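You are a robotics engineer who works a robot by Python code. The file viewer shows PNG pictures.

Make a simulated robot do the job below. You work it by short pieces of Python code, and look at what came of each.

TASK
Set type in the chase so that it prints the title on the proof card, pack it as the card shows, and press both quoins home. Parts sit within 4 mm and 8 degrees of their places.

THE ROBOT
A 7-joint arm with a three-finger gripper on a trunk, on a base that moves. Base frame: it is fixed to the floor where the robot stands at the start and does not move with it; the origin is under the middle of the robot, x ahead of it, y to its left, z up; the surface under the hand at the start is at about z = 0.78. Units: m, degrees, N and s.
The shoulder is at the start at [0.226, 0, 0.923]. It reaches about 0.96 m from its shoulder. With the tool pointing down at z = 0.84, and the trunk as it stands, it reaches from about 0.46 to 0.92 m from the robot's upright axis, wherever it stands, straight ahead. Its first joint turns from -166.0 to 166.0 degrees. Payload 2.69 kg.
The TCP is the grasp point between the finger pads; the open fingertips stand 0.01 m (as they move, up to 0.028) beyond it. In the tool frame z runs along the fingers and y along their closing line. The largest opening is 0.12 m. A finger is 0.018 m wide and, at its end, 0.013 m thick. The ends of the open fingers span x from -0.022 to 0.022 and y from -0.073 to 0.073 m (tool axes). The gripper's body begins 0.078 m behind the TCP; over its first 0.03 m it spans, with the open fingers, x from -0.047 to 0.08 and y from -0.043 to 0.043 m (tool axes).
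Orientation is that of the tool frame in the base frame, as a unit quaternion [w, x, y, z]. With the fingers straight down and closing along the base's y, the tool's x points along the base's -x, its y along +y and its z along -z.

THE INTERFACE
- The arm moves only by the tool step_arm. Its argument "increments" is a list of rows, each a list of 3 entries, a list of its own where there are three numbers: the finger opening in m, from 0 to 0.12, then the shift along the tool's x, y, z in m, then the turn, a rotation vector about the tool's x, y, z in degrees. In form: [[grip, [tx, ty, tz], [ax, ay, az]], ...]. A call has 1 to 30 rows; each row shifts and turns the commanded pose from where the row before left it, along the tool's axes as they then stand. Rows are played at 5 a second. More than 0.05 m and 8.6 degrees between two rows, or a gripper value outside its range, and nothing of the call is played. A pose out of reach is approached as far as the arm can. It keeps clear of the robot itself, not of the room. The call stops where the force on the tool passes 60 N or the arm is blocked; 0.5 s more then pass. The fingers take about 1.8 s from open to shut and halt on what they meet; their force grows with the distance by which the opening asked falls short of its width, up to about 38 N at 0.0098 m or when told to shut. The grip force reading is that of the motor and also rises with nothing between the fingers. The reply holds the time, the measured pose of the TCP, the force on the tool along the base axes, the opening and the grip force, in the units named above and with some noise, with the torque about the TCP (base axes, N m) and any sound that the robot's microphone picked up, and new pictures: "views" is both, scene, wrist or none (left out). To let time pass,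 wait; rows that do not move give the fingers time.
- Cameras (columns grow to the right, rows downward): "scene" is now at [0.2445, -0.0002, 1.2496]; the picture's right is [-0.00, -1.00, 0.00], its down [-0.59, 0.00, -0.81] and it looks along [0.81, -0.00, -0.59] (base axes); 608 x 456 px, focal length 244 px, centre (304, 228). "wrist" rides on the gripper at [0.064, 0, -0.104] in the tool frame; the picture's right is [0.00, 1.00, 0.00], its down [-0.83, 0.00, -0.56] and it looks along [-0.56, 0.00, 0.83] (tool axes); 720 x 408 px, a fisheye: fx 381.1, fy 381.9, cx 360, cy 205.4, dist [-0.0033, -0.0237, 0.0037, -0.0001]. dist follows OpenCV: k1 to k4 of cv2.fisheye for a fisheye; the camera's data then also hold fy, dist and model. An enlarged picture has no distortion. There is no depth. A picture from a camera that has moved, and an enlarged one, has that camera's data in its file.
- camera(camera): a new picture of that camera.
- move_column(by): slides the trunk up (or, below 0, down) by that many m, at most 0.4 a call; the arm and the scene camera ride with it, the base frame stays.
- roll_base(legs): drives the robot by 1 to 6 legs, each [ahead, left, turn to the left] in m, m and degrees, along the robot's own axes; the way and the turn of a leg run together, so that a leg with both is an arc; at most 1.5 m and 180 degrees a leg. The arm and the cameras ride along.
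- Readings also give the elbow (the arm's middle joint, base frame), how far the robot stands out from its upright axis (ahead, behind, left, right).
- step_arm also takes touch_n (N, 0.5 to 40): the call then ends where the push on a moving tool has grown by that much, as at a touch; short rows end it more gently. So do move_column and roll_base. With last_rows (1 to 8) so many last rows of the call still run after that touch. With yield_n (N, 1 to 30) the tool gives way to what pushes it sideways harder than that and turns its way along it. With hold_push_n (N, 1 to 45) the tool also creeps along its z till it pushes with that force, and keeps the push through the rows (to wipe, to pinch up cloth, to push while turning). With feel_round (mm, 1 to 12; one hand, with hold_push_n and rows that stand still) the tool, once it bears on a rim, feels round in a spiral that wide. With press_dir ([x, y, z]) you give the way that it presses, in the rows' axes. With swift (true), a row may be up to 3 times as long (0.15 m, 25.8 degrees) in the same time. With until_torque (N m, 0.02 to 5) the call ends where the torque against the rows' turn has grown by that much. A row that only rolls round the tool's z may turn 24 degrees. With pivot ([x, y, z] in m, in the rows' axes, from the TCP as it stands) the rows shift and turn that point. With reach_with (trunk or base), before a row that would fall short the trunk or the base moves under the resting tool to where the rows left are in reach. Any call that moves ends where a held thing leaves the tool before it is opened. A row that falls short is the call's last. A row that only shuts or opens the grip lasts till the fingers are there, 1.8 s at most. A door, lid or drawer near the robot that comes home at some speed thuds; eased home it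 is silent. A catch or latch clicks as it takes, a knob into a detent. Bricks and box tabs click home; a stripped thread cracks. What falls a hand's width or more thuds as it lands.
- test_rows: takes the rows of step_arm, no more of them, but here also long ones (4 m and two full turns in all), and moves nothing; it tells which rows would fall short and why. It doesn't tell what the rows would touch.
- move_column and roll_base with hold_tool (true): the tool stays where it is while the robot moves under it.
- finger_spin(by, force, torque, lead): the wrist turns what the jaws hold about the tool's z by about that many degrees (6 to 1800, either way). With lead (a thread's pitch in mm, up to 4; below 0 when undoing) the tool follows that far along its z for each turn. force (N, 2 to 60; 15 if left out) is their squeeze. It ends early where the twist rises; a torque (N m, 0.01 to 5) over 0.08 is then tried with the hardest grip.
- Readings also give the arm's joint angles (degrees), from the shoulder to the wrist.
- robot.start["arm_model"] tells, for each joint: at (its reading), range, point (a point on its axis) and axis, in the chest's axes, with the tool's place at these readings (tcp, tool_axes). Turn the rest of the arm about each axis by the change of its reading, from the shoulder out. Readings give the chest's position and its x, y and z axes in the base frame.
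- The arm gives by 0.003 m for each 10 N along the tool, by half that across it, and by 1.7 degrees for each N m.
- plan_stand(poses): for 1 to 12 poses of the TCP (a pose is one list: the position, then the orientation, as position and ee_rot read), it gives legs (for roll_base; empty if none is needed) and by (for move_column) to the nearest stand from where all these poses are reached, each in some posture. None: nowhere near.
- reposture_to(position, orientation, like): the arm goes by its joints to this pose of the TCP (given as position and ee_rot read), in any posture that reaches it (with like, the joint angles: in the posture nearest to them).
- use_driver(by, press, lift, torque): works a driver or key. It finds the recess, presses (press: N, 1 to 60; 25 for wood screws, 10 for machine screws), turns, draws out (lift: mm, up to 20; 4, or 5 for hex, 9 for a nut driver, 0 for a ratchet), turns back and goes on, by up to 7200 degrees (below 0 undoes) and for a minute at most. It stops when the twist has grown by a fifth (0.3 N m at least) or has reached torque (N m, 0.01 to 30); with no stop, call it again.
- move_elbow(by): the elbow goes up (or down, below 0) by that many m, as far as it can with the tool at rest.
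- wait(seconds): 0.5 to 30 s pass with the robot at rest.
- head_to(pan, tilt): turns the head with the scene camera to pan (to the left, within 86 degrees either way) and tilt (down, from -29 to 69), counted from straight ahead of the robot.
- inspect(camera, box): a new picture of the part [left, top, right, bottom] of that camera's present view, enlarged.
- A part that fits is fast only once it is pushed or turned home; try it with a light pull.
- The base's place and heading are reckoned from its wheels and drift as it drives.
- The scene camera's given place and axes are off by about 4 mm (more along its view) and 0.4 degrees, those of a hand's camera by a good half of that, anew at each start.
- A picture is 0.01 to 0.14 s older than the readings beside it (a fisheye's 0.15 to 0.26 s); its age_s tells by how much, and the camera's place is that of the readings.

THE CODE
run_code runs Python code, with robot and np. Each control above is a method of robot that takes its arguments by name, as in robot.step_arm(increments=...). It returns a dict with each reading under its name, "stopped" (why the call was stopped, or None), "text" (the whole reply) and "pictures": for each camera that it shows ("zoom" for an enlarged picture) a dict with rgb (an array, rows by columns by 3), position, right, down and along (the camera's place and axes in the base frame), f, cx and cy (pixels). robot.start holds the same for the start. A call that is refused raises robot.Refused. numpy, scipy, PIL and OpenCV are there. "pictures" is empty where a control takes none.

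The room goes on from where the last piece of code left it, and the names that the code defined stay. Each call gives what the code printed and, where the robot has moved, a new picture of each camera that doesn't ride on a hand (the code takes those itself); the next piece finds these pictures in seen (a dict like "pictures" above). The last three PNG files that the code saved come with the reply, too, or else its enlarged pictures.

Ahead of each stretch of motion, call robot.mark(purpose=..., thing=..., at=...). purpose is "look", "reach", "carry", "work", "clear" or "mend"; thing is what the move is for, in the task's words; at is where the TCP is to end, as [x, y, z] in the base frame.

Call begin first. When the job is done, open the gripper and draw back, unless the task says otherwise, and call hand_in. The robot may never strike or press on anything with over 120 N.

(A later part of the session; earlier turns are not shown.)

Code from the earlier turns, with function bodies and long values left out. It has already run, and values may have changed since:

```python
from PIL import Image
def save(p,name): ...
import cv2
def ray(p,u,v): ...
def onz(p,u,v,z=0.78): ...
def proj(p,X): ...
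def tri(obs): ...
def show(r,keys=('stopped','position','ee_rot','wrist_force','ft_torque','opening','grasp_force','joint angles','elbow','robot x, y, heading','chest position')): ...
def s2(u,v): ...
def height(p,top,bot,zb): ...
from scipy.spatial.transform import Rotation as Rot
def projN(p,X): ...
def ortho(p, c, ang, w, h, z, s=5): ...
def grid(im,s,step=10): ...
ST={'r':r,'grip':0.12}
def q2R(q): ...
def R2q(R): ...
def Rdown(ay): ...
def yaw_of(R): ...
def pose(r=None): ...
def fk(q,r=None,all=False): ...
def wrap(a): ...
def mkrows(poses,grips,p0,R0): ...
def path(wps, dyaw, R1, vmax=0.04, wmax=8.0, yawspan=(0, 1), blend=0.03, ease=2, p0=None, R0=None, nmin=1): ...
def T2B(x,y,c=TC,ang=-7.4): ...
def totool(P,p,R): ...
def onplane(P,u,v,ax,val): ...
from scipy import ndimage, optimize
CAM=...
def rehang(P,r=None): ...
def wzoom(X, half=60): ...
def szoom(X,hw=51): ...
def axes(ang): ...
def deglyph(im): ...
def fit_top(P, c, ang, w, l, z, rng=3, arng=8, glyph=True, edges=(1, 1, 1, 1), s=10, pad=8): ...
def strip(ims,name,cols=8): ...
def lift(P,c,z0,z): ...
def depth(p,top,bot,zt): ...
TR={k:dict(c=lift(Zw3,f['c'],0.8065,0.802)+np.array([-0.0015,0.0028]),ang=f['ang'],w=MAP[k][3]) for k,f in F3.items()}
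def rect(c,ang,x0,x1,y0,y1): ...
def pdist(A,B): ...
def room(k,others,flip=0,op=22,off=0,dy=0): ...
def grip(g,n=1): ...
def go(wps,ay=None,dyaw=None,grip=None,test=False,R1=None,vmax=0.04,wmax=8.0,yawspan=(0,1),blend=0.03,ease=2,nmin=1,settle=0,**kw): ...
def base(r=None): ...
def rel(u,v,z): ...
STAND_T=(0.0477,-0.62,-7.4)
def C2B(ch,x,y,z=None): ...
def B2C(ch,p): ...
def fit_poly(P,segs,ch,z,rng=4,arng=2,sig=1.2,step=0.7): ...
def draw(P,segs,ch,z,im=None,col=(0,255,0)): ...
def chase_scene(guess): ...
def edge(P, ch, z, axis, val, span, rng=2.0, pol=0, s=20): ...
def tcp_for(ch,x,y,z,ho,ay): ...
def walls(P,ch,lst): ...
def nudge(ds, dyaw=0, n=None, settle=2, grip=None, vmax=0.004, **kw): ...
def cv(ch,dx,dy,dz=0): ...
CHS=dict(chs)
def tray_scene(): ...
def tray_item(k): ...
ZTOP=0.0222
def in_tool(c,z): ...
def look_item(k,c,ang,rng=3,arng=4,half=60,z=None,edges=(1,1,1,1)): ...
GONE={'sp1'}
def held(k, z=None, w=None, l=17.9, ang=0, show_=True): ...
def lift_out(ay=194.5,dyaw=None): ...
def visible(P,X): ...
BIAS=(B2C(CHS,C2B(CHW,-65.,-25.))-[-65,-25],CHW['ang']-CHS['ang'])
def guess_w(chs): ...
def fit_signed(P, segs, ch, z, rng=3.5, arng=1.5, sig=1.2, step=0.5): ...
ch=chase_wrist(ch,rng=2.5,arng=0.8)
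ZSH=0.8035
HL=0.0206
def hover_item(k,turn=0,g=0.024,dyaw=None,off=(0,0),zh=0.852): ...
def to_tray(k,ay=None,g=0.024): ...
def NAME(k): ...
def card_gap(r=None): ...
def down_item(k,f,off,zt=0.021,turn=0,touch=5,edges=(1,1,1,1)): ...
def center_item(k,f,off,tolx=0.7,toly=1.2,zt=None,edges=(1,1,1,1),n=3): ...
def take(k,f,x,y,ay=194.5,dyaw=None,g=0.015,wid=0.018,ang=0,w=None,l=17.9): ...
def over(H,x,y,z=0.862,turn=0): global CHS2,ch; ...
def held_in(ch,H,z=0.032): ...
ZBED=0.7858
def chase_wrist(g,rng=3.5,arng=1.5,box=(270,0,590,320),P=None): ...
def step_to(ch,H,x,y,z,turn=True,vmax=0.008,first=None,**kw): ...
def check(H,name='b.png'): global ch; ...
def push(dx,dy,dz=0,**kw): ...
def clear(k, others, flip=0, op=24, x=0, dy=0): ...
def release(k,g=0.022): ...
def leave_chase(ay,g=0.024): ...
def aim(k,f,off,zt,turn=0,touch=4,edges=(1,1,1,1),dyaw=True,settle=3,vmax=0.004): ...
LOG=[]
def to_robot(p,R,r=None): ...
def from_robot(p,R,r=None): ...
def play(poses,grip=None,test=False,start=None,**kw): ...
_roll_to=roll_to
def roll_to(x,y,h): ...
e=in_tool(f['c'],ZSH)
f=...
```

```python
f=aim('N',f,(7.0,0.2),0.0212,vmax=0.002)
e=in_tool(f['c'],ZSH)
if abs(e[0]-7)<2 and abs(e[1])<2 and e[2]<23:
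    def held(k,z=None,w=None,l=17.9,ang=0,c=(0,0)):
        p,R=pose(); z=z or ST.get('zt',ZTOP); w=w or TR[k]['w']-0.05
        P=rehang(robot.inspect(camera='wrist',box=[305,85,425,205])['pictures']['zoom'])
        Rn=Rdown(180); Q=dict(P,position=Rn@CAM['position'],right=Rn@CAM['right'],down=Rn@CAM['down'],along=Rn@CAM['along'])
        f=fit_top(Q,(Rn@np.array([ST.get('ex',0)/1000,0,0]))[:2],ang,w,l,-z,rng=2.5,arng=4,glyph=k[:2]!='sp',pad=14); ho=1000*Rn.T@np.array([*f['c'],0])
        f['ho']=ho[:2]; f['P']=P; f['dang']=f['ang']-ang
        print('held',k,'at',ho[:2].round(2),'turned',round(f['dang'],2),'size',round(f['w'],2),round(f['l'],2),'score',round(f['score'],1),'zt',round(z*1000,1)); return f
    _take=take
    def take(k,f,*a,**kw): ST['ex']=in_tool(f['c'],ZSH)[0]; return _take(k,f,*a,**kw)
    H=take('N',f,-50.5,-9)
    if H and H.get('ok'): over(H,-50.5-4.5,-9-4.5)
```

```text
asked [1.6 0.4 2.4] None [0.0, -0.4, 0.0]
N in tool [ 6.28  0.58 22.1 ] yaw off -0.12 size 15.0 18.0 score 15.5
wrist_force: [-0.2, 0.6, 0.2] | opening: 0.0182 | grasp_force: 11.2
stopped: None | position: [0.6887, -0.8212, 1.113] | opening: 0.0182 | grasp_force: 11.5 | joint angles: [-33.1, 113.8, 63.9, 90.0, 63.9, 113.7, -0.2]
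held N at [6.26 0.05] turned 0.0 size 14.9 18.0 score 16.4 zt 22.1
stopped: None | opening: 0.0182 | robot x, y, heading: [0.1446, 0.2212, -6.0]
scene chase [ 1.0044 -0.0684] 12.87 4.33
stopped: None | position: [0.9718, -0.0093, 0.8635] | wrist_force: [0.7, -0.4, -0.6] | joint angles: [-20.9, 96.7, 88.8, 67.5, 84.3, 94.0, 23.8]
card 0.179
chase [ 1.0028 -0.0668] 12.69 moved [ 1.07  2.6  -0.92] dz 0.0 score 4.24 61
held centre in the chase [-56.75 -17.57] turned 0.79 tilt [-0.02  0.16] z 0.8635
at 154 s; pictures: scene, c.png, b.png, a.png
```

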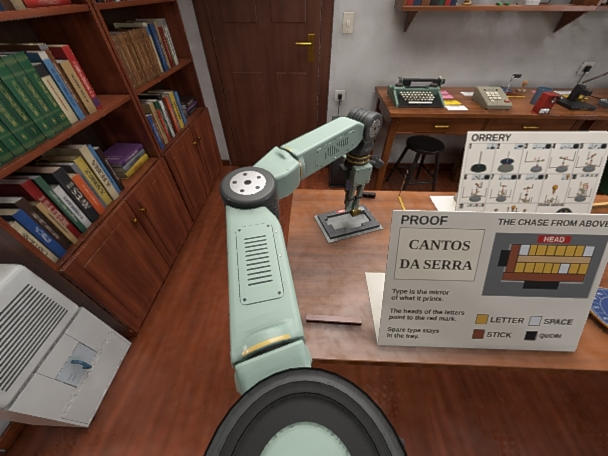

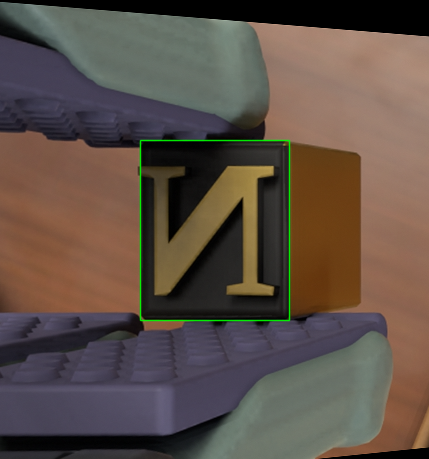

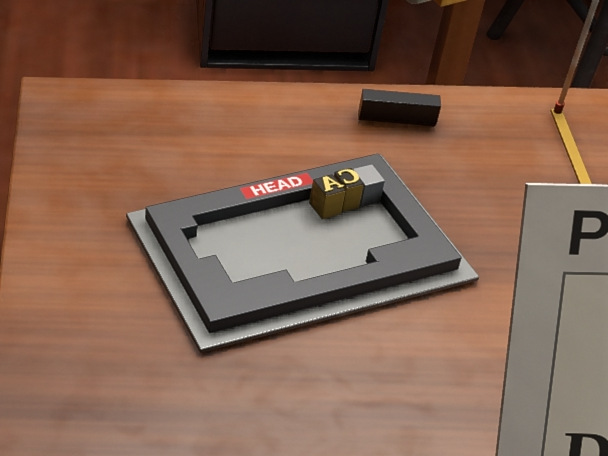

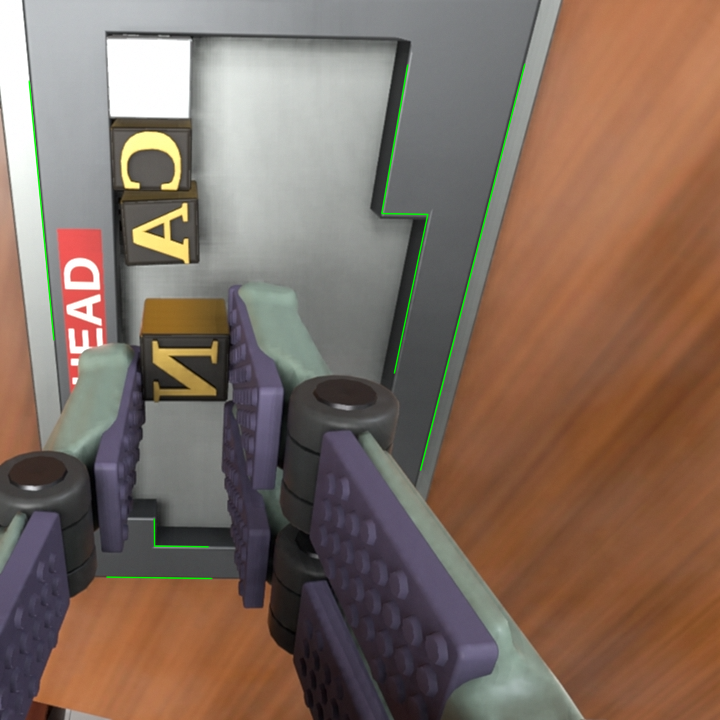

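```python
def replay(verbose=True):
    p,R=to_robot(*pose(LOG[0][2]),LOG[0][2]); out=[]
    for kind,rows,r in LOG:
        n=0
        if kind=='arm':
            for g_,t,a in rows: p=p+R@np.array(t); R=R@Rot.from_rotvec(np.radians(a)).as_matrix(); n+=np.linalg.norm(t)
        pm,Rm=to_robot(*pose(r),r); e=1000*(pm-p); er=np.degrees(Rot.from_matrix(Rm@R.T).as_rotvec()); out.append((kind,n,e,er))
        if verbose: print(kind,round(n*1000),'stop' if r['stopped'] else '',e.round(1),er.round(2),r['joint angles'],r['chest position'][2])
    return out
_=replay()
```

```text
start 0  [0. 0. 0.] [0. 0. 0.] [-24.1, 105.0, 90.3, 127.4, 78.2, 80.5, -120.3] 1.0282
arm 3  [ 0.2 -0.5 -1.6] [ 0.   -0.   -0.11] [-24.6, 105.0, 90.5, 128.2, 78.5, 80.3, -120.5] 1.0282
arm 9  [-2.   0.8  0.5] [0. 0. 0.] [-24.2, 103.9, 91.2, 128.1, 79.8, 80.4, -120.9] 1.0298
arm 3  [-1.3  2.1  1.4] [ 0.   -0.   -0.11] [-24.3, 103.7, 91.6, 128.0, 80.1, 80.2, -120.6] 1.0298
arm 351  [-0.1  1.2 -0.5] [ 0.1  -0.06 -0.12] [-33.1, 113.8, 63.9, 90.0, 63.9, 113.7, -0.2] 1.0298
roll 0  [7.1 5.4 0.1] [-0.12 -0.2  -0.04] [-33.2, 113.7, 63.8, 90.1, 63.9, 113.7, -0.3] 1.0295
arm 326  [6.4 4.4 2.2] [ 0.04 -0.16 -0.16] [-20.9, 96.7, 88.8, 67.5, 84.3, 94.0, 23.8] 1.0291
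at 154 s; pictures: none, as the robot has not moved
```

```python
def chestf(r):
    a=np.array(r['chest axes'][0]); return np.array([*r['chest position'][:2],0.]),Rot.from_euler('z',np.arctan2(a[1],a[0])).as_matrix()
def to_robot(p,R,r=None):
    c,Rz=chestf(r or ST['r']); return Rz.T@(p-c),Rz.T@R
def from_robot(p,R,r=None):
    c,Rz=chestf(r or ST['r']); return Rz@p+c,Rz@R
zb=ZBED+H['zt']+HL
step_to(ch,H,-50.5-4.0,-9-5.5,zb+0.0015,touch_n=4); check(H,'a.png'); _=replay()
```

```text
stopped None | force right, head, up [ 0.2  1.1 -1.4]
chase [ 1.0027 -0.0658] 13.13 moved [-1.55 -0.51  0.39] dz 0.8 score 3.97 70
held centre in the chase [-54.09 -14.97] turned -0.22 tilt [-0.14 -0.18] z 0.8289
   bottom over bed -0.4
start 0  [0. 0. 0.] [0. 0. 0.] [-24.1, 105.0, 90.3, 127.4, 78.2, 80.5, -120.3] 1.0282
arm 3  [ 0.2 -0.5 -1.6] [ 0.   -0.   -0.11] [-24.6, 105.0, 90.5, 128.2, 78.5, 80.3, -120.5] 1.0282
arm 9  [-2.4  1.8  0.5] [0. 0. 0.] [-24.2, 103.9, 91.2, 128.1, 79.8, 80.4, -120.9] 1.0298
arm 3  [-1.7  3.   1.4] [ 0.   -0.   -0.11] [-24.3, 103.7, 91.6, 128.0, 80.1, 80.2, -120.6] 1.0298
arm 351  [-0.6  2.3 -0.5] [ 0.1  -0.06 -0.11] [-33.1, 113.8, 63.9, 90.0, 63.9, 113.7, -0.2] 1.0298
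roll 0  [1.2 2.9 0.1] [-0.12 -0.2  -0.12] [-33.2, 113.7, 63.8, 90.1, 63.9, 113.7, -0.3] 1.0295
arm 326  [0.5 2.  2.2] [ 0.04 -0.16 -0.24] [-20.9, 96.7, 88.8, 67.5, 84.3, 94.0, 23.8] 1.0291
arm 34  [-0.1  2.4  1.1] [-0.31 -0.07 -0.02] [-20.8, 93.9, 90.4, 67.4, 86.0, 91.1, 24.5] 1.0291
at 156 s; pictures: scene, a.png
```

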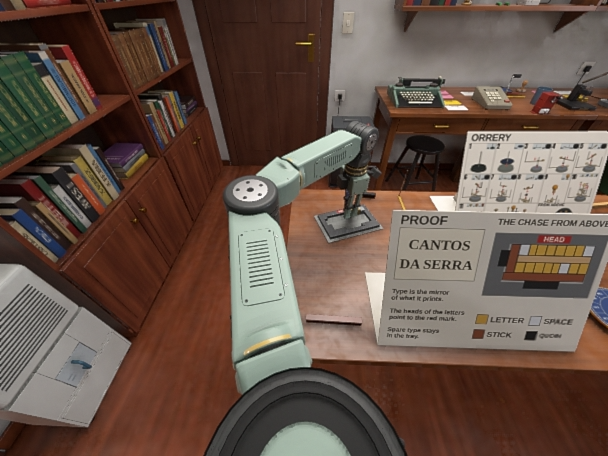

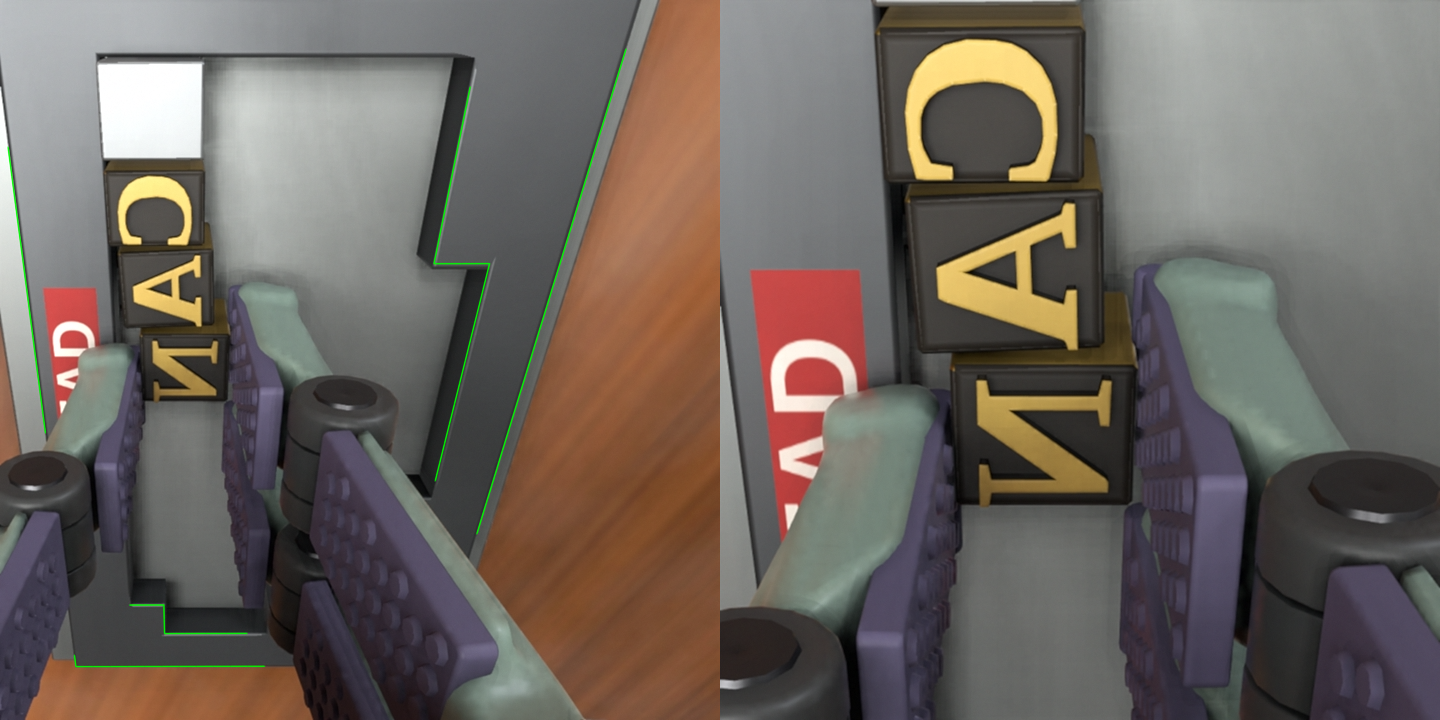

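```python
def cmd_est(alpha=0.25):
    p,R=to_robot(*pose(LOG[0][2]),LOG[0][2]); n=0
    for kind,rows,r in LOG:
        if kind=='arm':
            for g_,t,a in rows: p=p+R@np.array(t); R=R@Rot.from_rotvec(np.radians(a)).as_matrix()
        pm,Rm=to_robot(*pose(r),r); n+=1; a=max(alpha,1/n)
        if r['stopped']: a=1; n=1
        elif np.linalg.norm(r['wrist_force'])>2.0: a=0; n-=1
        p=p+a*(pm-p); R=Rot.from_rotvec(a*Rot.from_matrix(Rm@R.T).as_rotvec()).as_matrix()@R
    return from_robot(p,R)
print(1000*(cmd_est()[0]-pose()[0]))
r=nudge([cv(ch,1.0,5.6,0.3),cv(ch,2.8,0,0)],vmax=0.0016,settle=3); print(r['wrist_force']); check(H,'a.png')
```

```text
[ 0.1313 -0.7168 -0.3395]
[-3.6, 4.0, 0.1]
chase [ 1.0028 -0.0664] 13.13 moved [-0.07 -0.13 -0.02] dz 0.4 score 3.53 76
held centre in the chase [-51.21  -9.24] turned -0.22 tilt [-0.27  0.21] z 0.829
   bottom over bed 0.1
at 158 s; pictures: scene, a.png
```

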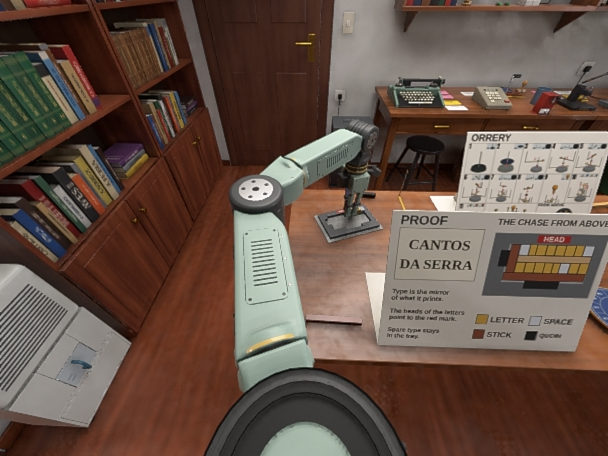

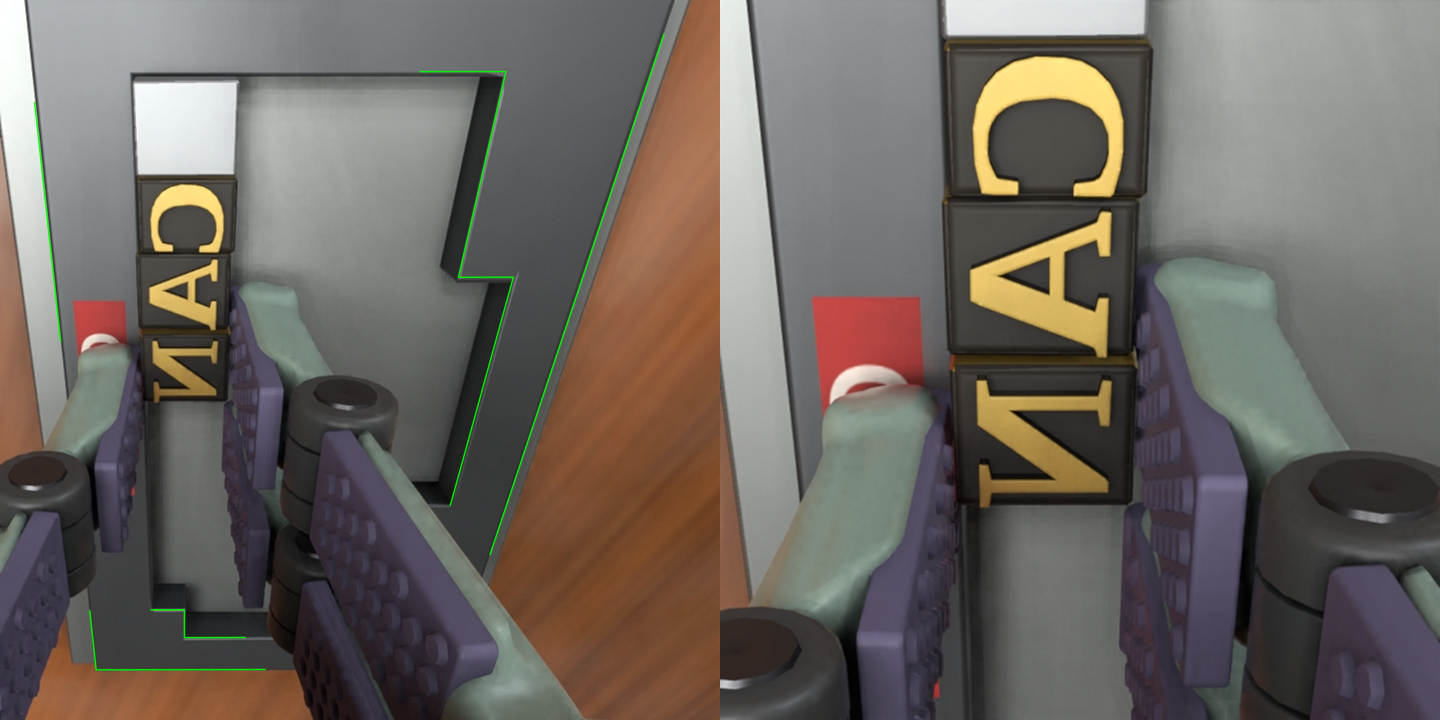

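```python
def go(wps,ay=None,dyaw=None,grip=None,test=False,R1=None,vmax=0.04,wmax=8.0,yawspan=(0,1),blend=0.03,ease=2,nmin=1,settle=0,**kw):
    p0,R0=cmd_est()
    if np.ndim(wps)==1: wps=[wps]
    if R1 is None:
        if ay is None: ay=yaw_of(R0)+(dyaw or 0)
        R1=Rdown(ay)
    d0=wrap(yaw_of(R1)-yaw_of(R0)); dyaw=d0 if dyaw is None else d0+360*round((dyaw-d0)/360)
    ps=path(wps,dyaw,R1,vmax,wmax,yawspan,blend,ease,p0=p0,R0=R0,nmin=nmin); ps=ps+[ps[-1]]*settle
    if callable(grip): grip=[grip(x[0]) for x in ps]
    return play(ps,grip,test,start=(p0,R0),**kw)
def release(k,g=0.027,back=(-0.7,-0.4,-1.0)):
    if back is not None: nudge(cv(ch,*back),n=1,settle=1)
    robot.mark(purpose='clear',thing=NAME(k)+' in the chase',at=list(rel(0.66,-0.14,1.115)))
    r=grip(g); show(r,('wrist_force','opening'))
def stand_t():
    c0,c1,Rz,a=ST['trayT']; return (*(c1+Rz@(np.array(STAND_T[:2])-c0)),STAND_T[2]+a)
def stand_c():
    a=CHS2['ang']-CHS['ang']; Rz=Rot.from_euler('z',a,degrees=True).as_matrix()[:2,:2]; return (*(CHS2['o']+Rz@(np.array([0.16,0.232])-CHS['o'])),-7.8+a)
def to_tray(k,ay=None,g=0.024):
    leave_chase(tray_item(k)[1]+180 if ay is None else ay,g)
    robot.mark(purpose='reach',thing=NAME(k),at=[*tray_item(k)[0],0.825])
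    r=roll_to(*stand_t()); show(r,('stopped','robot x, y, heading')); P=tray_scene(); save(P,'b.png'); return P
def take(k,f,x,y,ay=None,dyaw=None,g=0.015,wid=0.018,ang=0,w=None,l=17.9,z=None):
    e=in_tool(f['c'],z or ZSH); ST['ex']=e[0]; ST['zt']=e[2]/1000
    r=grip(g,2); show(r,('wrist_force','opening','grasp_force'))
    if not(abs(r['opening']-wid)<0.0008 and r['grasp_force']>5): print('odd grip'); return None
    robot.mark(purpose='carry',thing=NAME(k)+' to its place in the chase',at=list(C2B(CHS2,np.array(float(x)),np.array(float(y)),0.83)))
    lift_out(CHS2['ang']+180.3 if ay is None else ay,dyaw); H=held(k,ang=ang,w=w,l=l); GONE.add(k); H['zt']=ST['zt']; H['k']=k; strip([H['im']],'c.png')
    if H['score']<9 or abs(H['dang'])>4: print('odd hold'); return H
    r=roll_to(*stand_c()); show(r,('stopped','opening','robot x, y, heading')); H['ok']=True; return H
def lag():
    # how far the arm stands from its commanded place, beyond the readings' noise (mm)
    return 1000*(cmd_est()[0]-pose()[0])
def aim(k,f,off,zt,turn=0,touch=4,edges=(1,1,1,1),dyaw=True,settle=3,vmax=0.005,z=None,first=0.6):
    p,R=pose(); e=in_tool(f['c'],z or ZSH); d=np.array([e[0]-off[0],e[1]-off[1],e[2]-zt*1000]); da=wrap(f['ang']+180+turn-yaw_of(R)) if dyaw else 0
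    L=lag(); D=R@d-L*[0.7,0.7,1]; ds=[D] if abs(D[2])<12 else [D*[1,1,first],D*[0,0,1-first]]
    r=nudge(ds,dyaw=da if abs(da)>0.6 else 0,vmax=vmax,settle=settle,touch_n=touch); print('asked',d.round(1),'lag',(R.T@L).round(1),r['stopped'],r['wrist_force'])
    f2=look_item(k,f['c'],f['ang'],rng=3.5,edges=edges,z=z); strip([f2['im'],cv2.resize(np.asarray(f2['P']['rgb']).astype(np.uint8),(460,460))],'a.png'); return f2
print(stand_t(),stand_c())
release('N'); to_tray('T',g=0.027); f=hover_item('T',off=(4.5,0),g=0.027,zh=0.846); print(lag())
```

```text
(np.float64(0.029580893107180817), np.float64(-0.5974844905633299), np.float64(-8.65)) (np.float64(0.16691983638272445), np.float64(0.25299978867780465), np.float64(-9.090322340769532))
wrist_force: [-0.6, -0.3, 0.6] | opening: 0.0264
stopped: None | position: [0.7856, 0.0119, 1.1156] | joint angles: [-36.3, 120.0, 68.4, 91.4, 58.0, 107.9, -58.1]
stopped: None | robot x, y, heading: [0.0223, -0.587, -10.8]
tray match 0.83 shift [-28.3092   7.3106] turn -2.0
stopped: None | position: [0.5923, -0.7978, 0.8437] | wrist_force: [1.2, -0.8, 0.0] | opening: 0.0264 | joint angles: [-49.4, 102.6, 87.9, 126.0, 78.8, 84.3, -72.3]
T in tool [ 6.69  3.99 40.2 ] yaw off -0.56 size 13.87 17.8 score 14.2
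[ 1.8859 -0.2748  1.725 ]
at 172 s; pictures: scene, c.png, b.png, a.png
```

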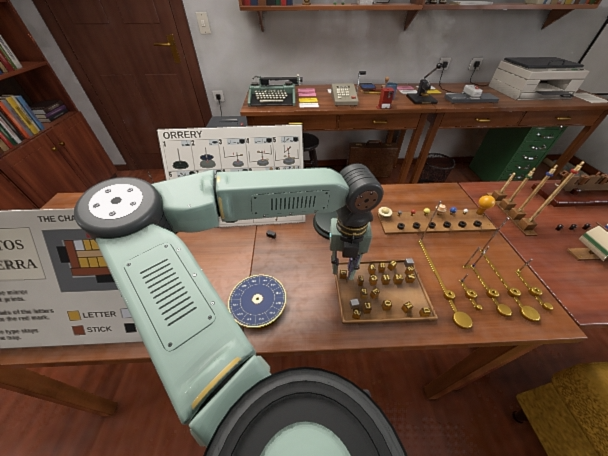

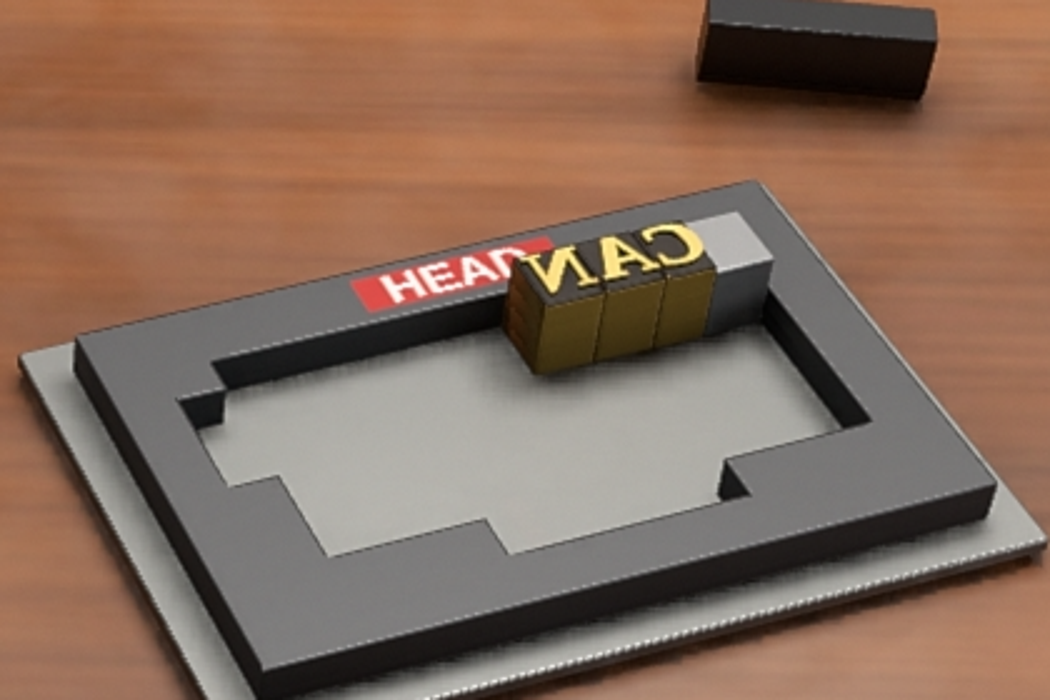

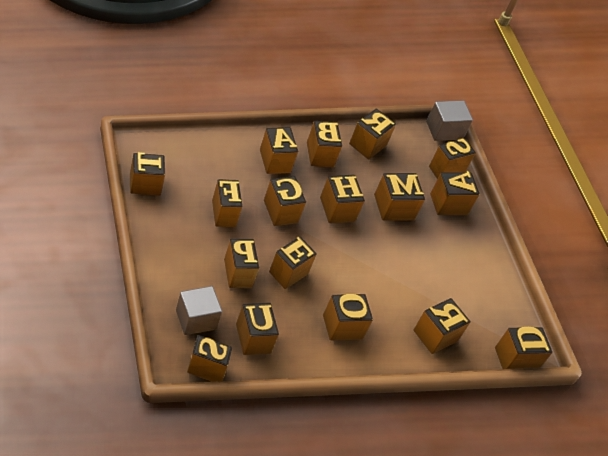

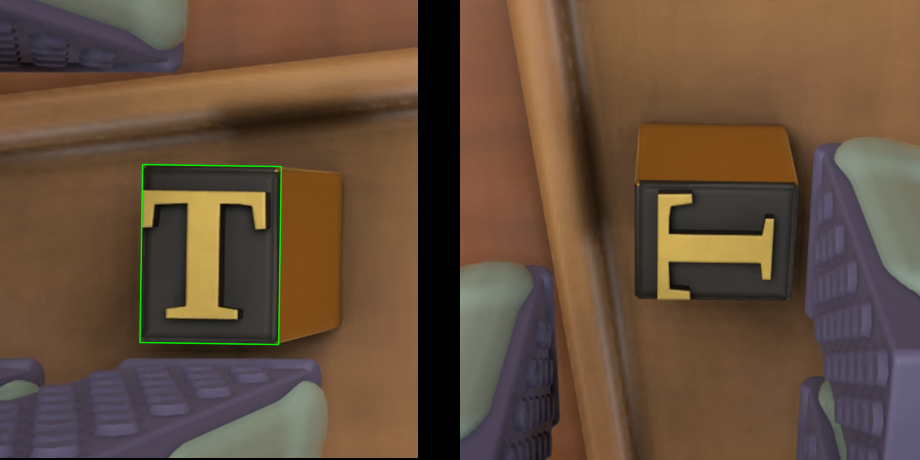

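```python
TB=[]
def learn(k,f):
    c,a=tray_item(k); TB.append(f['c']-c+ST.get('tb',0)); print('map error',(1000*(f['c']-c)).round(1)); ST['tb']=np.mean(TB[-4:],axis=0)
def tray_item(k):
    c0,c1,Rz,a=ST['trayT']; return c1+Rz@(TR[k]['c']-c0)+ST.get('tb',0),TR[k]['ang']+a
learn('T',f)
def step_to(ch,H,x,y,z,turn=True,vmax=0.008,first=None,uselag=True,**kw):
    p,R=pose(); c=B2C(ch,p+R@np.array([H['ho'][0]/1000,H['ho'][1]/1000,0.032])); a=wrap(yaw_of(R)-180-H.get('turn',0)+H['dang']-ch['ang']); dz=1000*(z+ch.get('dz',0)-p[2])
    L=lag(); D=cv(ch,x-c[0],y-c[1],dz)-(0.6*L if uselag else 0)
    ds=[D] if first is None else [D*[1,1,first],D*[0,0,1-first]]
    kw.setdefault('settle',3); r=nudge(ds,dyaw=-a if turn and abs(a)>0.4 else 0,vmax=vmax,**kw); F=np.array(r['wrist_force']); rt,up=axes(ch['ang'])
    print('lag',L.round(1),'stopped',r['stopped'],'| force right, head, up',np.round([F[:2]@rt,F[:2]@up,F[2]],1)); return r
f=aim('T',f,(4.8,0),0.0213); e=in_tool(f['c'],ZSH)
if 2.6<e[0]<7 and abs(e[1])<2 and 19<e[2]<23:
    H=take('T',f,-65,-9)
    if H and H.get('ok'): over(H,-65-4.5,-9-4,z=0.858)
```

```text
map error [-0.5 -2.5]
asked [ 1.9  4.  18.9] lag [ 1.9 -0.2 -1.7] None [0.5, -0.2, -0.5]
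T in tool [ 4.77 -0.24 22.71] yaw off -0.56 size 14.01 18.0 score 13.6
wrist_force: [0.1, 0.0, 0.4] | opening: 0.0182 | grasp_force: 11.3
stopped: None | position: [0.6427, -0.8493, 1.1158] | opening: 0.0182 | grasp_force: 10.9 | joint angles: [-33.2, 113.8, 63.5, 90.3, 63.4, 113.9, -2.3]
held T at [4.9  0.05] turned 0.0 size 14.0 18.0 score 17.0 zt 22.7
stopped: None | opening: 0.0182 | robot x, y, heading: [0.1567, 0.2381, -8.3]
scene chase [ 1.0048 -0.0836] 12.22 4.25
stopped: None | position: [0.9712, -0.0118, 0.8562] | wrist_force: [0.2, 0.7, -0.1] | joint angles: [-22.9, 95.8, 88.6, 68.9, 85.0, 93.6, 22.6]
card 0.18
chase [ 1.0025 -0.0806] 12.47 moved [-0.1   1.66 -0.49] dz 0.0 score 4.12 59
held centre in the chase [-69.12 -15.83] turned 0.28 tilt [-0.25  0.05] z 0.8562
at 187 s; pictures: scene, c.png, b.png, a.png
```

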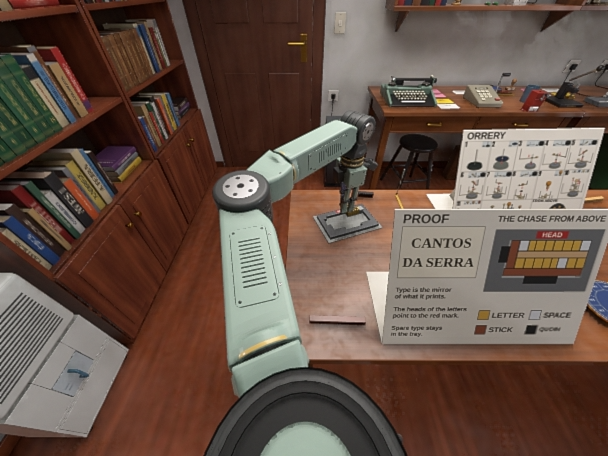

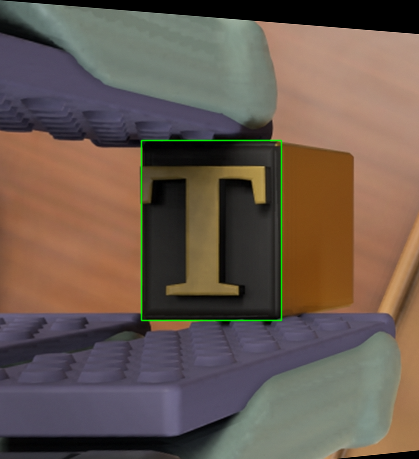

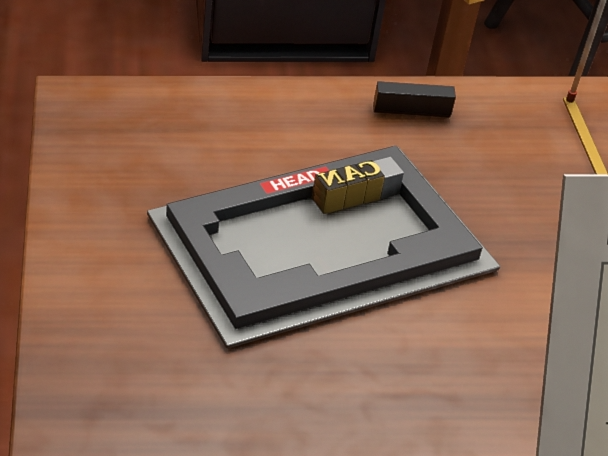

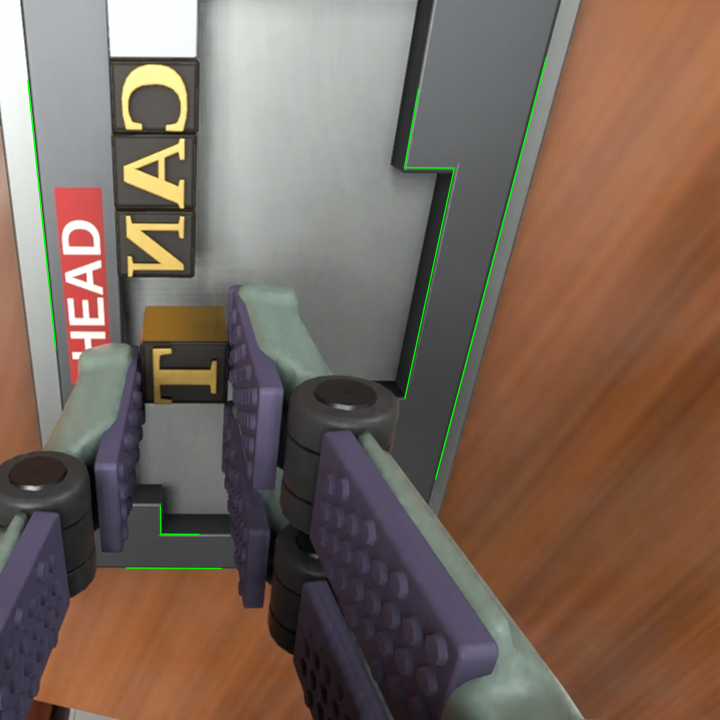

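```python
def neighbour(x,y,w,letter=True,edges=(1,1,1,1),rng=2.5):
    z=ZBED+ch['dz']+(HL-0.0005 if letter else 0.018); P=wzoom(C2B(ch,np.array(float(x)),np.array(float(y)),z))
    f=fit_top(P,C2B(ch,float(x),float(y)),ch['ang'],w-0.05 if letter else w-0.5,17.9 if letter else 17.6,z,rng=rng,arng=2,glyph=letter,edges=edges,pad=10); c=B2C(ch,f['c'])
    print('neighbour at',c.round(2),'turned',round(f['ang']-ch['ang'],1),'size',round(f['w'],2),round(f['l'],2)); f['xy']=c; return f
def home(H,x,y,zb,c):
    # from just off its place: to the wall first, then along it
    dz=1000*(zb+ch['dz']-pose()[0][2]); dx,dy=x-c[0],y-c[1]
    r=nudge([cv(ch,dx*0.3,dy,dz),cv(ch,dx*0.7,0,0)],vmax=0.0018,settle=3); F=np.array(r['wrist_force']); rt,up=axes(ch['ang']); print('force right, head, up',np.round([F[:2]@rt,F[:2]@up,F[2]],1))
nb=neighbour(-50.5,-9,15); strip([nb['im']],'b.png')
zb=ZBED+H['zt']+HL-0.001
step_to(ch,H,-65-3.5,-9-4,zb+0.0015,touch_n=4); c,a=check(H,'c.png')
if c[0]<-65 and c[1]<-8.5 and not ST['r']['stopped']:
    home(H,-65.3,-9.3,zb,c); c,a=check(H,'a.png')
```

```text
neighbour at [-50.46  -9.25] turned -0.4 size 15.1 17.7
lag [ 1.  -0.8  1.4] stopped None | force right, head, up [-0.2 -0.1  0.3]
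chase [ 1.0023 -0.0815] 12.49 moved [ 0.46 -0.44  0.05] dz 0.4 score 3.91 65
held centre in the chase [-68.03 -13.74] turned 0.26 tilt [-0.25  0.05] z 0.8319
   bottom over bed 2.4
force right, head, up [-1.  -2.5  0.4]
chase [ 1.0032 -0.081 ] 12.47 moved [-0.37  0.99 -0.02] dz 0.0 score 3.67 70
held centre in the chase [-65.81  -9.35] turned 0.19 tilt [-0.34  0.13] z 0.8275
   bottom over bed -1.6
at 190 s; pictures: scene, b.png, c.png, a.png
```

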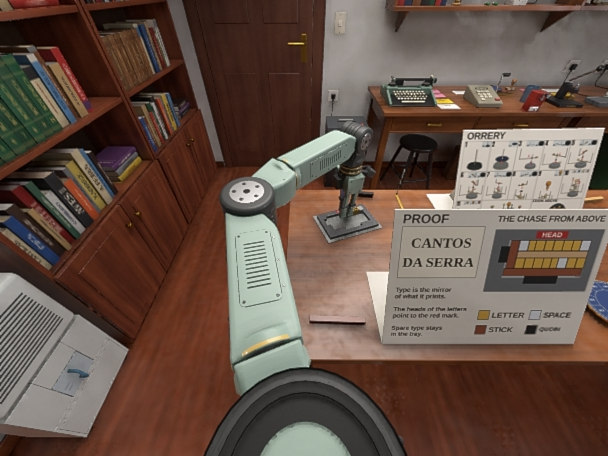

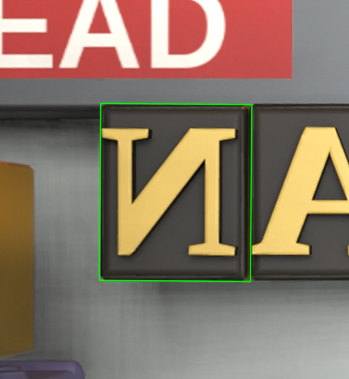

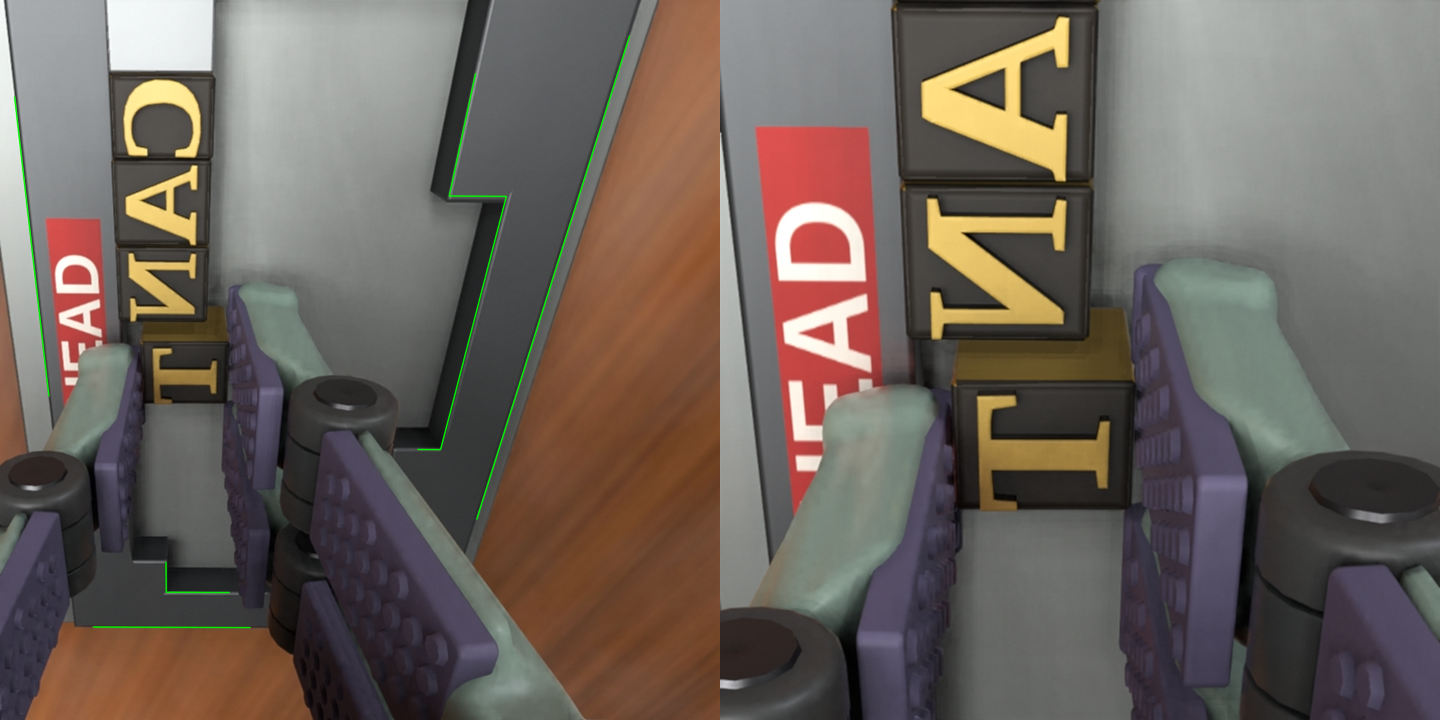

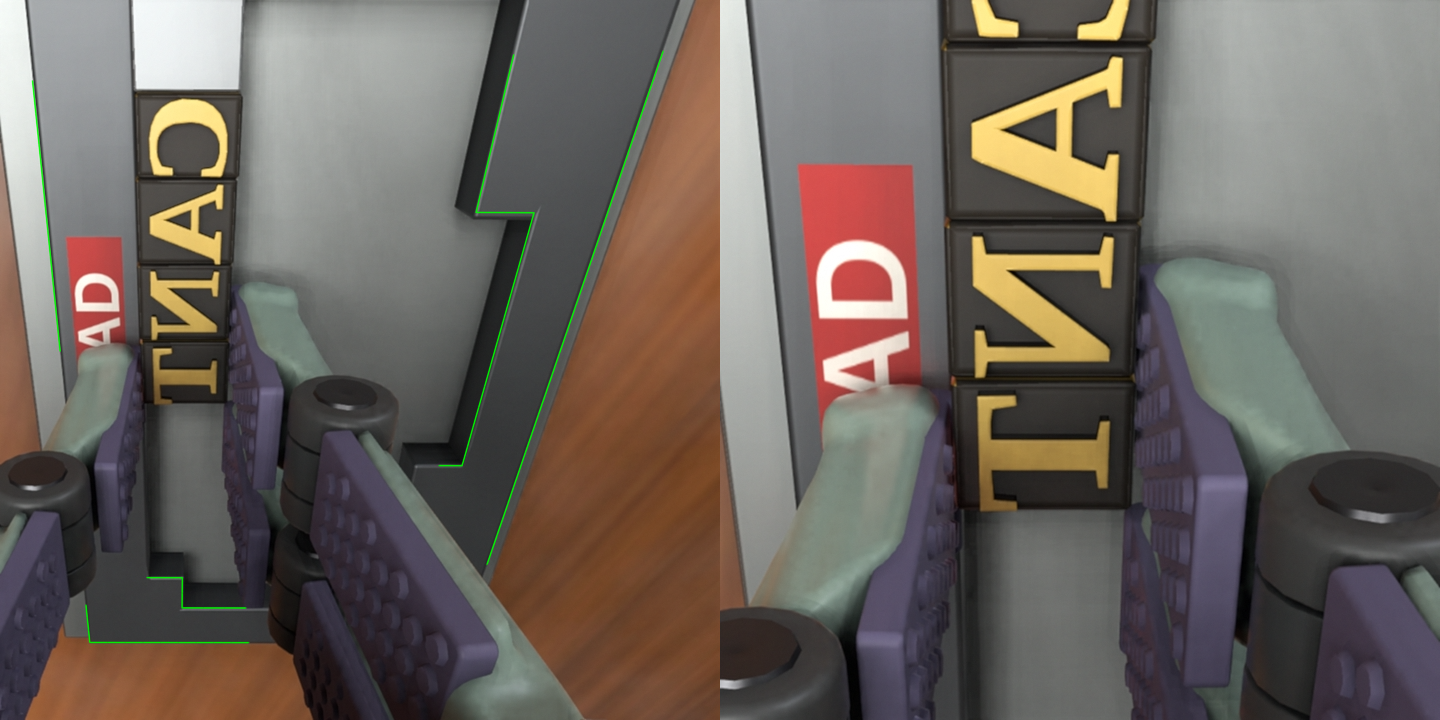

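```python
ZBED=0.7846; HL=0.0206
def neighbour(x,y,w,letter=True,edges=(1,1,1,1),rng=2.5):
    z=ZBED+ch['dz']+(HL+0.0005 if letter else 0.019); P=wzoom(C2B(ch,np.array(float(x)),np.array(float(y)),z))
    f=fit_top(P,C2B(ch,float(x),float(y)),ch['ang'],w-0.05 if letter else w-0.5,17.9 if letter else 17.6,z,rng=rng,arng=2,glyph=letter,edges=edges,pad=10); c=B2C(ch,f['c'])
    print('neighbour at',c.round(2),'turned',round(f['ang']-ch['ang'],1),'size',round(f['w'],2),round(f['l'],2)); f['xy']=c; return f
BIAS=(BIAS[0]+np.array([-0.3,1.8]),BIAS[1]-0.5)
TR['O']['ang']+=180
release('T',back=(0,-0.4,0)); to_tray('O',g=0.027); f=hover_item('O',off=(4.5,0),g=0.027,zh=0.846); learn('O',f)
def glyph(f,z=0.002,s=20):
    im=ortho(f['P'],f['c'],f['ang'],20,22,ZSH+z,s).astype(float); m=(im[...,0]>110)&(im[...,1]>0.74*im[...,0])&(im[...,2]<0.68*im[...,0])
    lb,n=ndimage.label(m); m=lb==1+np.argmax(ndimage.sum(m,lb,range(1,n+1))); vs,us=np.nonzero(m); g=m[vs.min():vs.max()+1,us.min():us.max()+1]
    print('glyph centre (right, head)',round((us.min()+us.max())/2/s-10,2),round(11-(vs.min()+vs.max())/2/s,2),'size',np.array(g.shape)/s,'unlike its half turn',round((g^g[::-1,::-1]).sum()/g.sum(),3))
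    h=g.shape[0]; print('width of upper, lower half',np.ptp(np.nonzero(g[:h*2//5])[1])/s,np.ptp(np.nonzero(g[h*3//5:])[1])/s)
    return np.hstack([im.astype(np.uint8),cv2.resize(np.dstack([g,g[::-1,::-1],g[::-1,::-1]]).astype(np.uint8)*255,(int(g.shape[1]*im.shape[0]/h),im.shape[0]))])
Image.fromarray(glyph(f)).save('b.png')
```

```text
wrist_force: [0.4, 0.4, -0.1] | opening: 0.0267
stopped: None | position: [0.7882, 0.0026, 1.114] | joint angles: [-36.5, 120.4, 68.9, 90.6, 57.7, 107.6, -65.2]
stopped: None | robot x, y, heading: [0.03, -0.5983, -8.5]
tray match 0.8 shift [-39.4963  -4.441 ] turn -2.5
stopped: None | position: [0.4794, -0.8932, 0.8442] | wrist_force: [0.0, 0.5, 1.0] | opening: 0.0262 | joint angles: [-27.4, 104.6, 87.1, 133.5, 77.3, 82.0, -105.5]
O in tool [ 2.19 -2.62 40.7 ] yaw off -0.26 size 14.93 17.9 score 16.4
map error [-0.1  1.3]
glyph centre (right, head) 0.0 0.03 size [13.1  13.25] unlike its half turn 0.047
width of upper, lower half 12.95 13.15
at 204 s; pictures: scene, c.png, a.png, b.png
```

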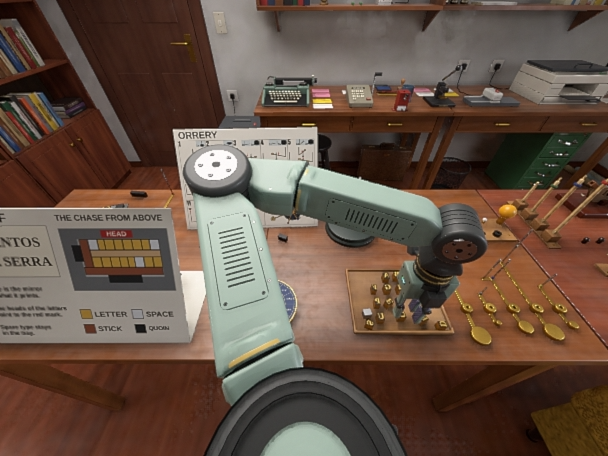

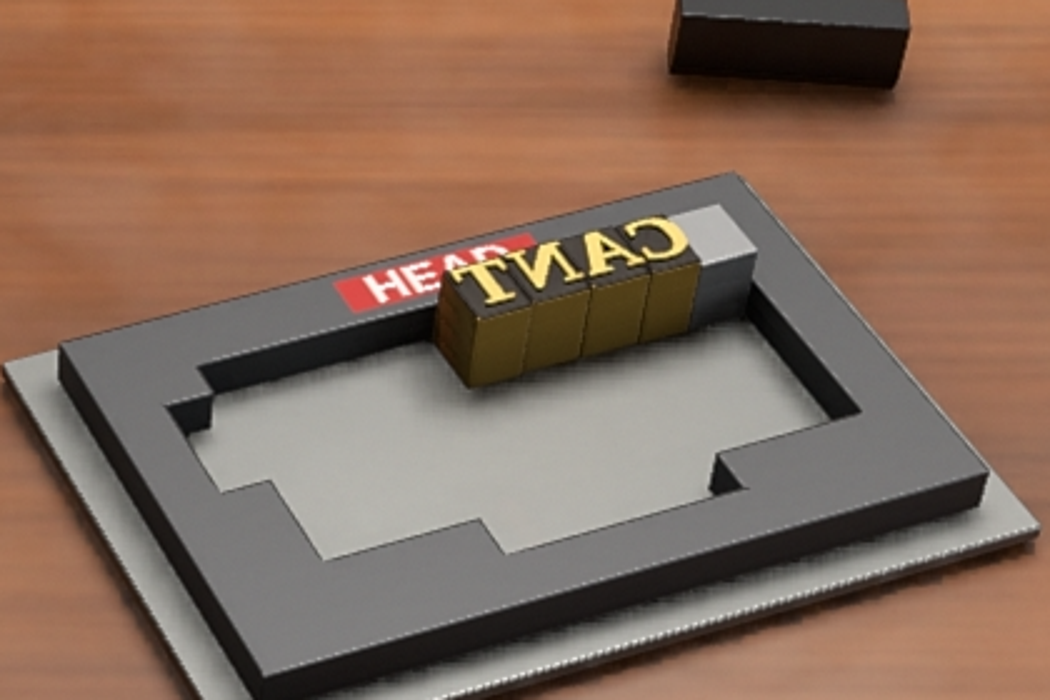

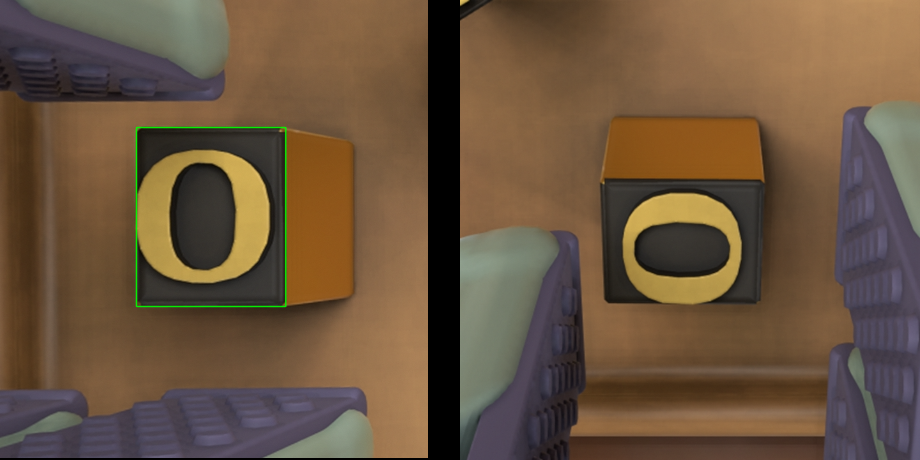

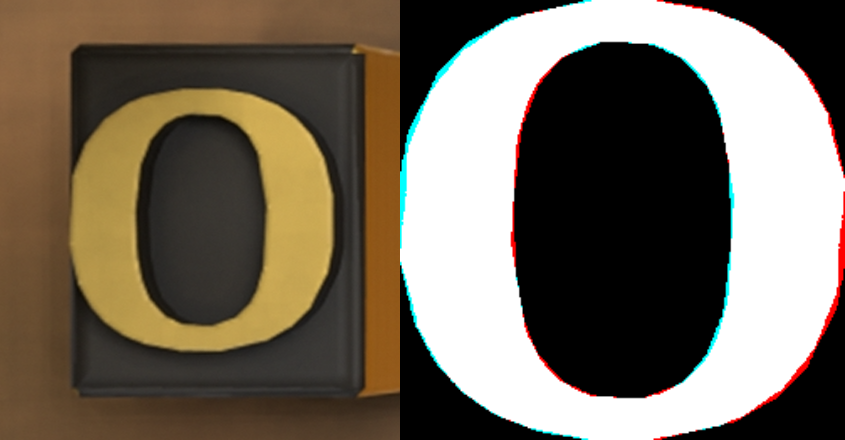

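```python
def set_down(H,x,y,gap=(3.5,4)):
    zb=ZBED+H['zt']+H.get('h',HL)
    step_to(ch,H,x-gap[0],y-gap[1],zb+0.0012,touch_n=4); c,a=check(H,'c.png')
    if c[0]<x+0.3 and c[1]<y+0.5 and not ST['r']['stopped']:
        home(H,x-0.3,y-0.35,zb,c); c,a=check(H,'a.png')
    return c
f=aim('O',f,(4.8,0),0.0213); e=in_tool(f['c'],ZSH)
if 2.2<e[0]<7.5 and abs(e[1])<2.2 and 19<e[2]<23.2:
    H=take('O',f,-79.5,-9)
    if H and H.get('ok'):
        c,a=over(H,-79.5-4.5,-9-4,z=0.858); nb=neighbour(-65,-9,14)
        if abs(nb['xy'][0]+65)<1.5 and abs(nb['xy'][1]+9)<1.5: set_down(H,-79.5,-9)
```

```text
asked [-2.6 -2.6 19.4] lag [-0.9  1.1 -1.3] None [0.2, -0.1, 0.4]
O in tool [ 5.36  0.77 21.28] yaw off -0.26 size 15.0 17.9 score 15.4
wrist_force: [0.0, -0.4, 0.3] | opening: 0.018 | grasp_force: 11.7
stopped: None | position: [0.6605, -0.8347, 1.1171] | opening: 0.018 | grasp_force: 11.0 | joint angles: [-32.3, 112.7, 62.1, 90.0, 64.5, 115.7, -0.6]
held O at [5.34 0.1 ] turned 0.0 size 14.9 17.9 score 15.5 zt 21.3
stopped: None | opening: 0.018 | robot x, y, heading: [0.166, 0.2289, -9.6]
scene chase [ 1.0014 -0.0951] 11.74 4.31
stopped: None | position: [0.9673, -0.0084, 0.86] | wrist_force: [0.4, 0.2, -0.8] | joint angles: [-28.5, 95.2, 86.4, 75.0, 86.0, 94.9, 21.4]
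card 0.185
chase [ 0.9997 -0.0925] 12.11 moved [ 0.65 -0.02  0.26] dz 0.8 score 3.94 56
held centre in the chase [-83.77 -14.1 ] turned 0.23 tilt [-0.09  0.07] z 0.86
neighbour at [-65.08  -9.52] turned 0.6 size 14.08 18.07
lag [ 0.7  1.1 -1.5] stopped None | force right, head, up [-0.  -0.1 -0.5]
chase [ 1.     -0.0915] 12.15 moved [-1.57  0.    0.13] dz 0.8 score 3.86 61
held centre in the chase [-82.7 -14.2] turned 0.19 tilt [-0.09  0.07] z 0.8294
   bottom over bed 2.1
force right, head, up [-2.  -2.6 -0.4]
chase [ 0.9999 -0.0929] 12.09 moved [ 1.92  0.03 -0.22] dz -0.8 score 3.67 65
held centre in the chase [-79.95  -9.36] turned 0.09 tilt [-0.09  0.07] z 0.8254
   bottom over bed -0.3
at 223 s; pictures: scene, b.png, c.png, a.png
```

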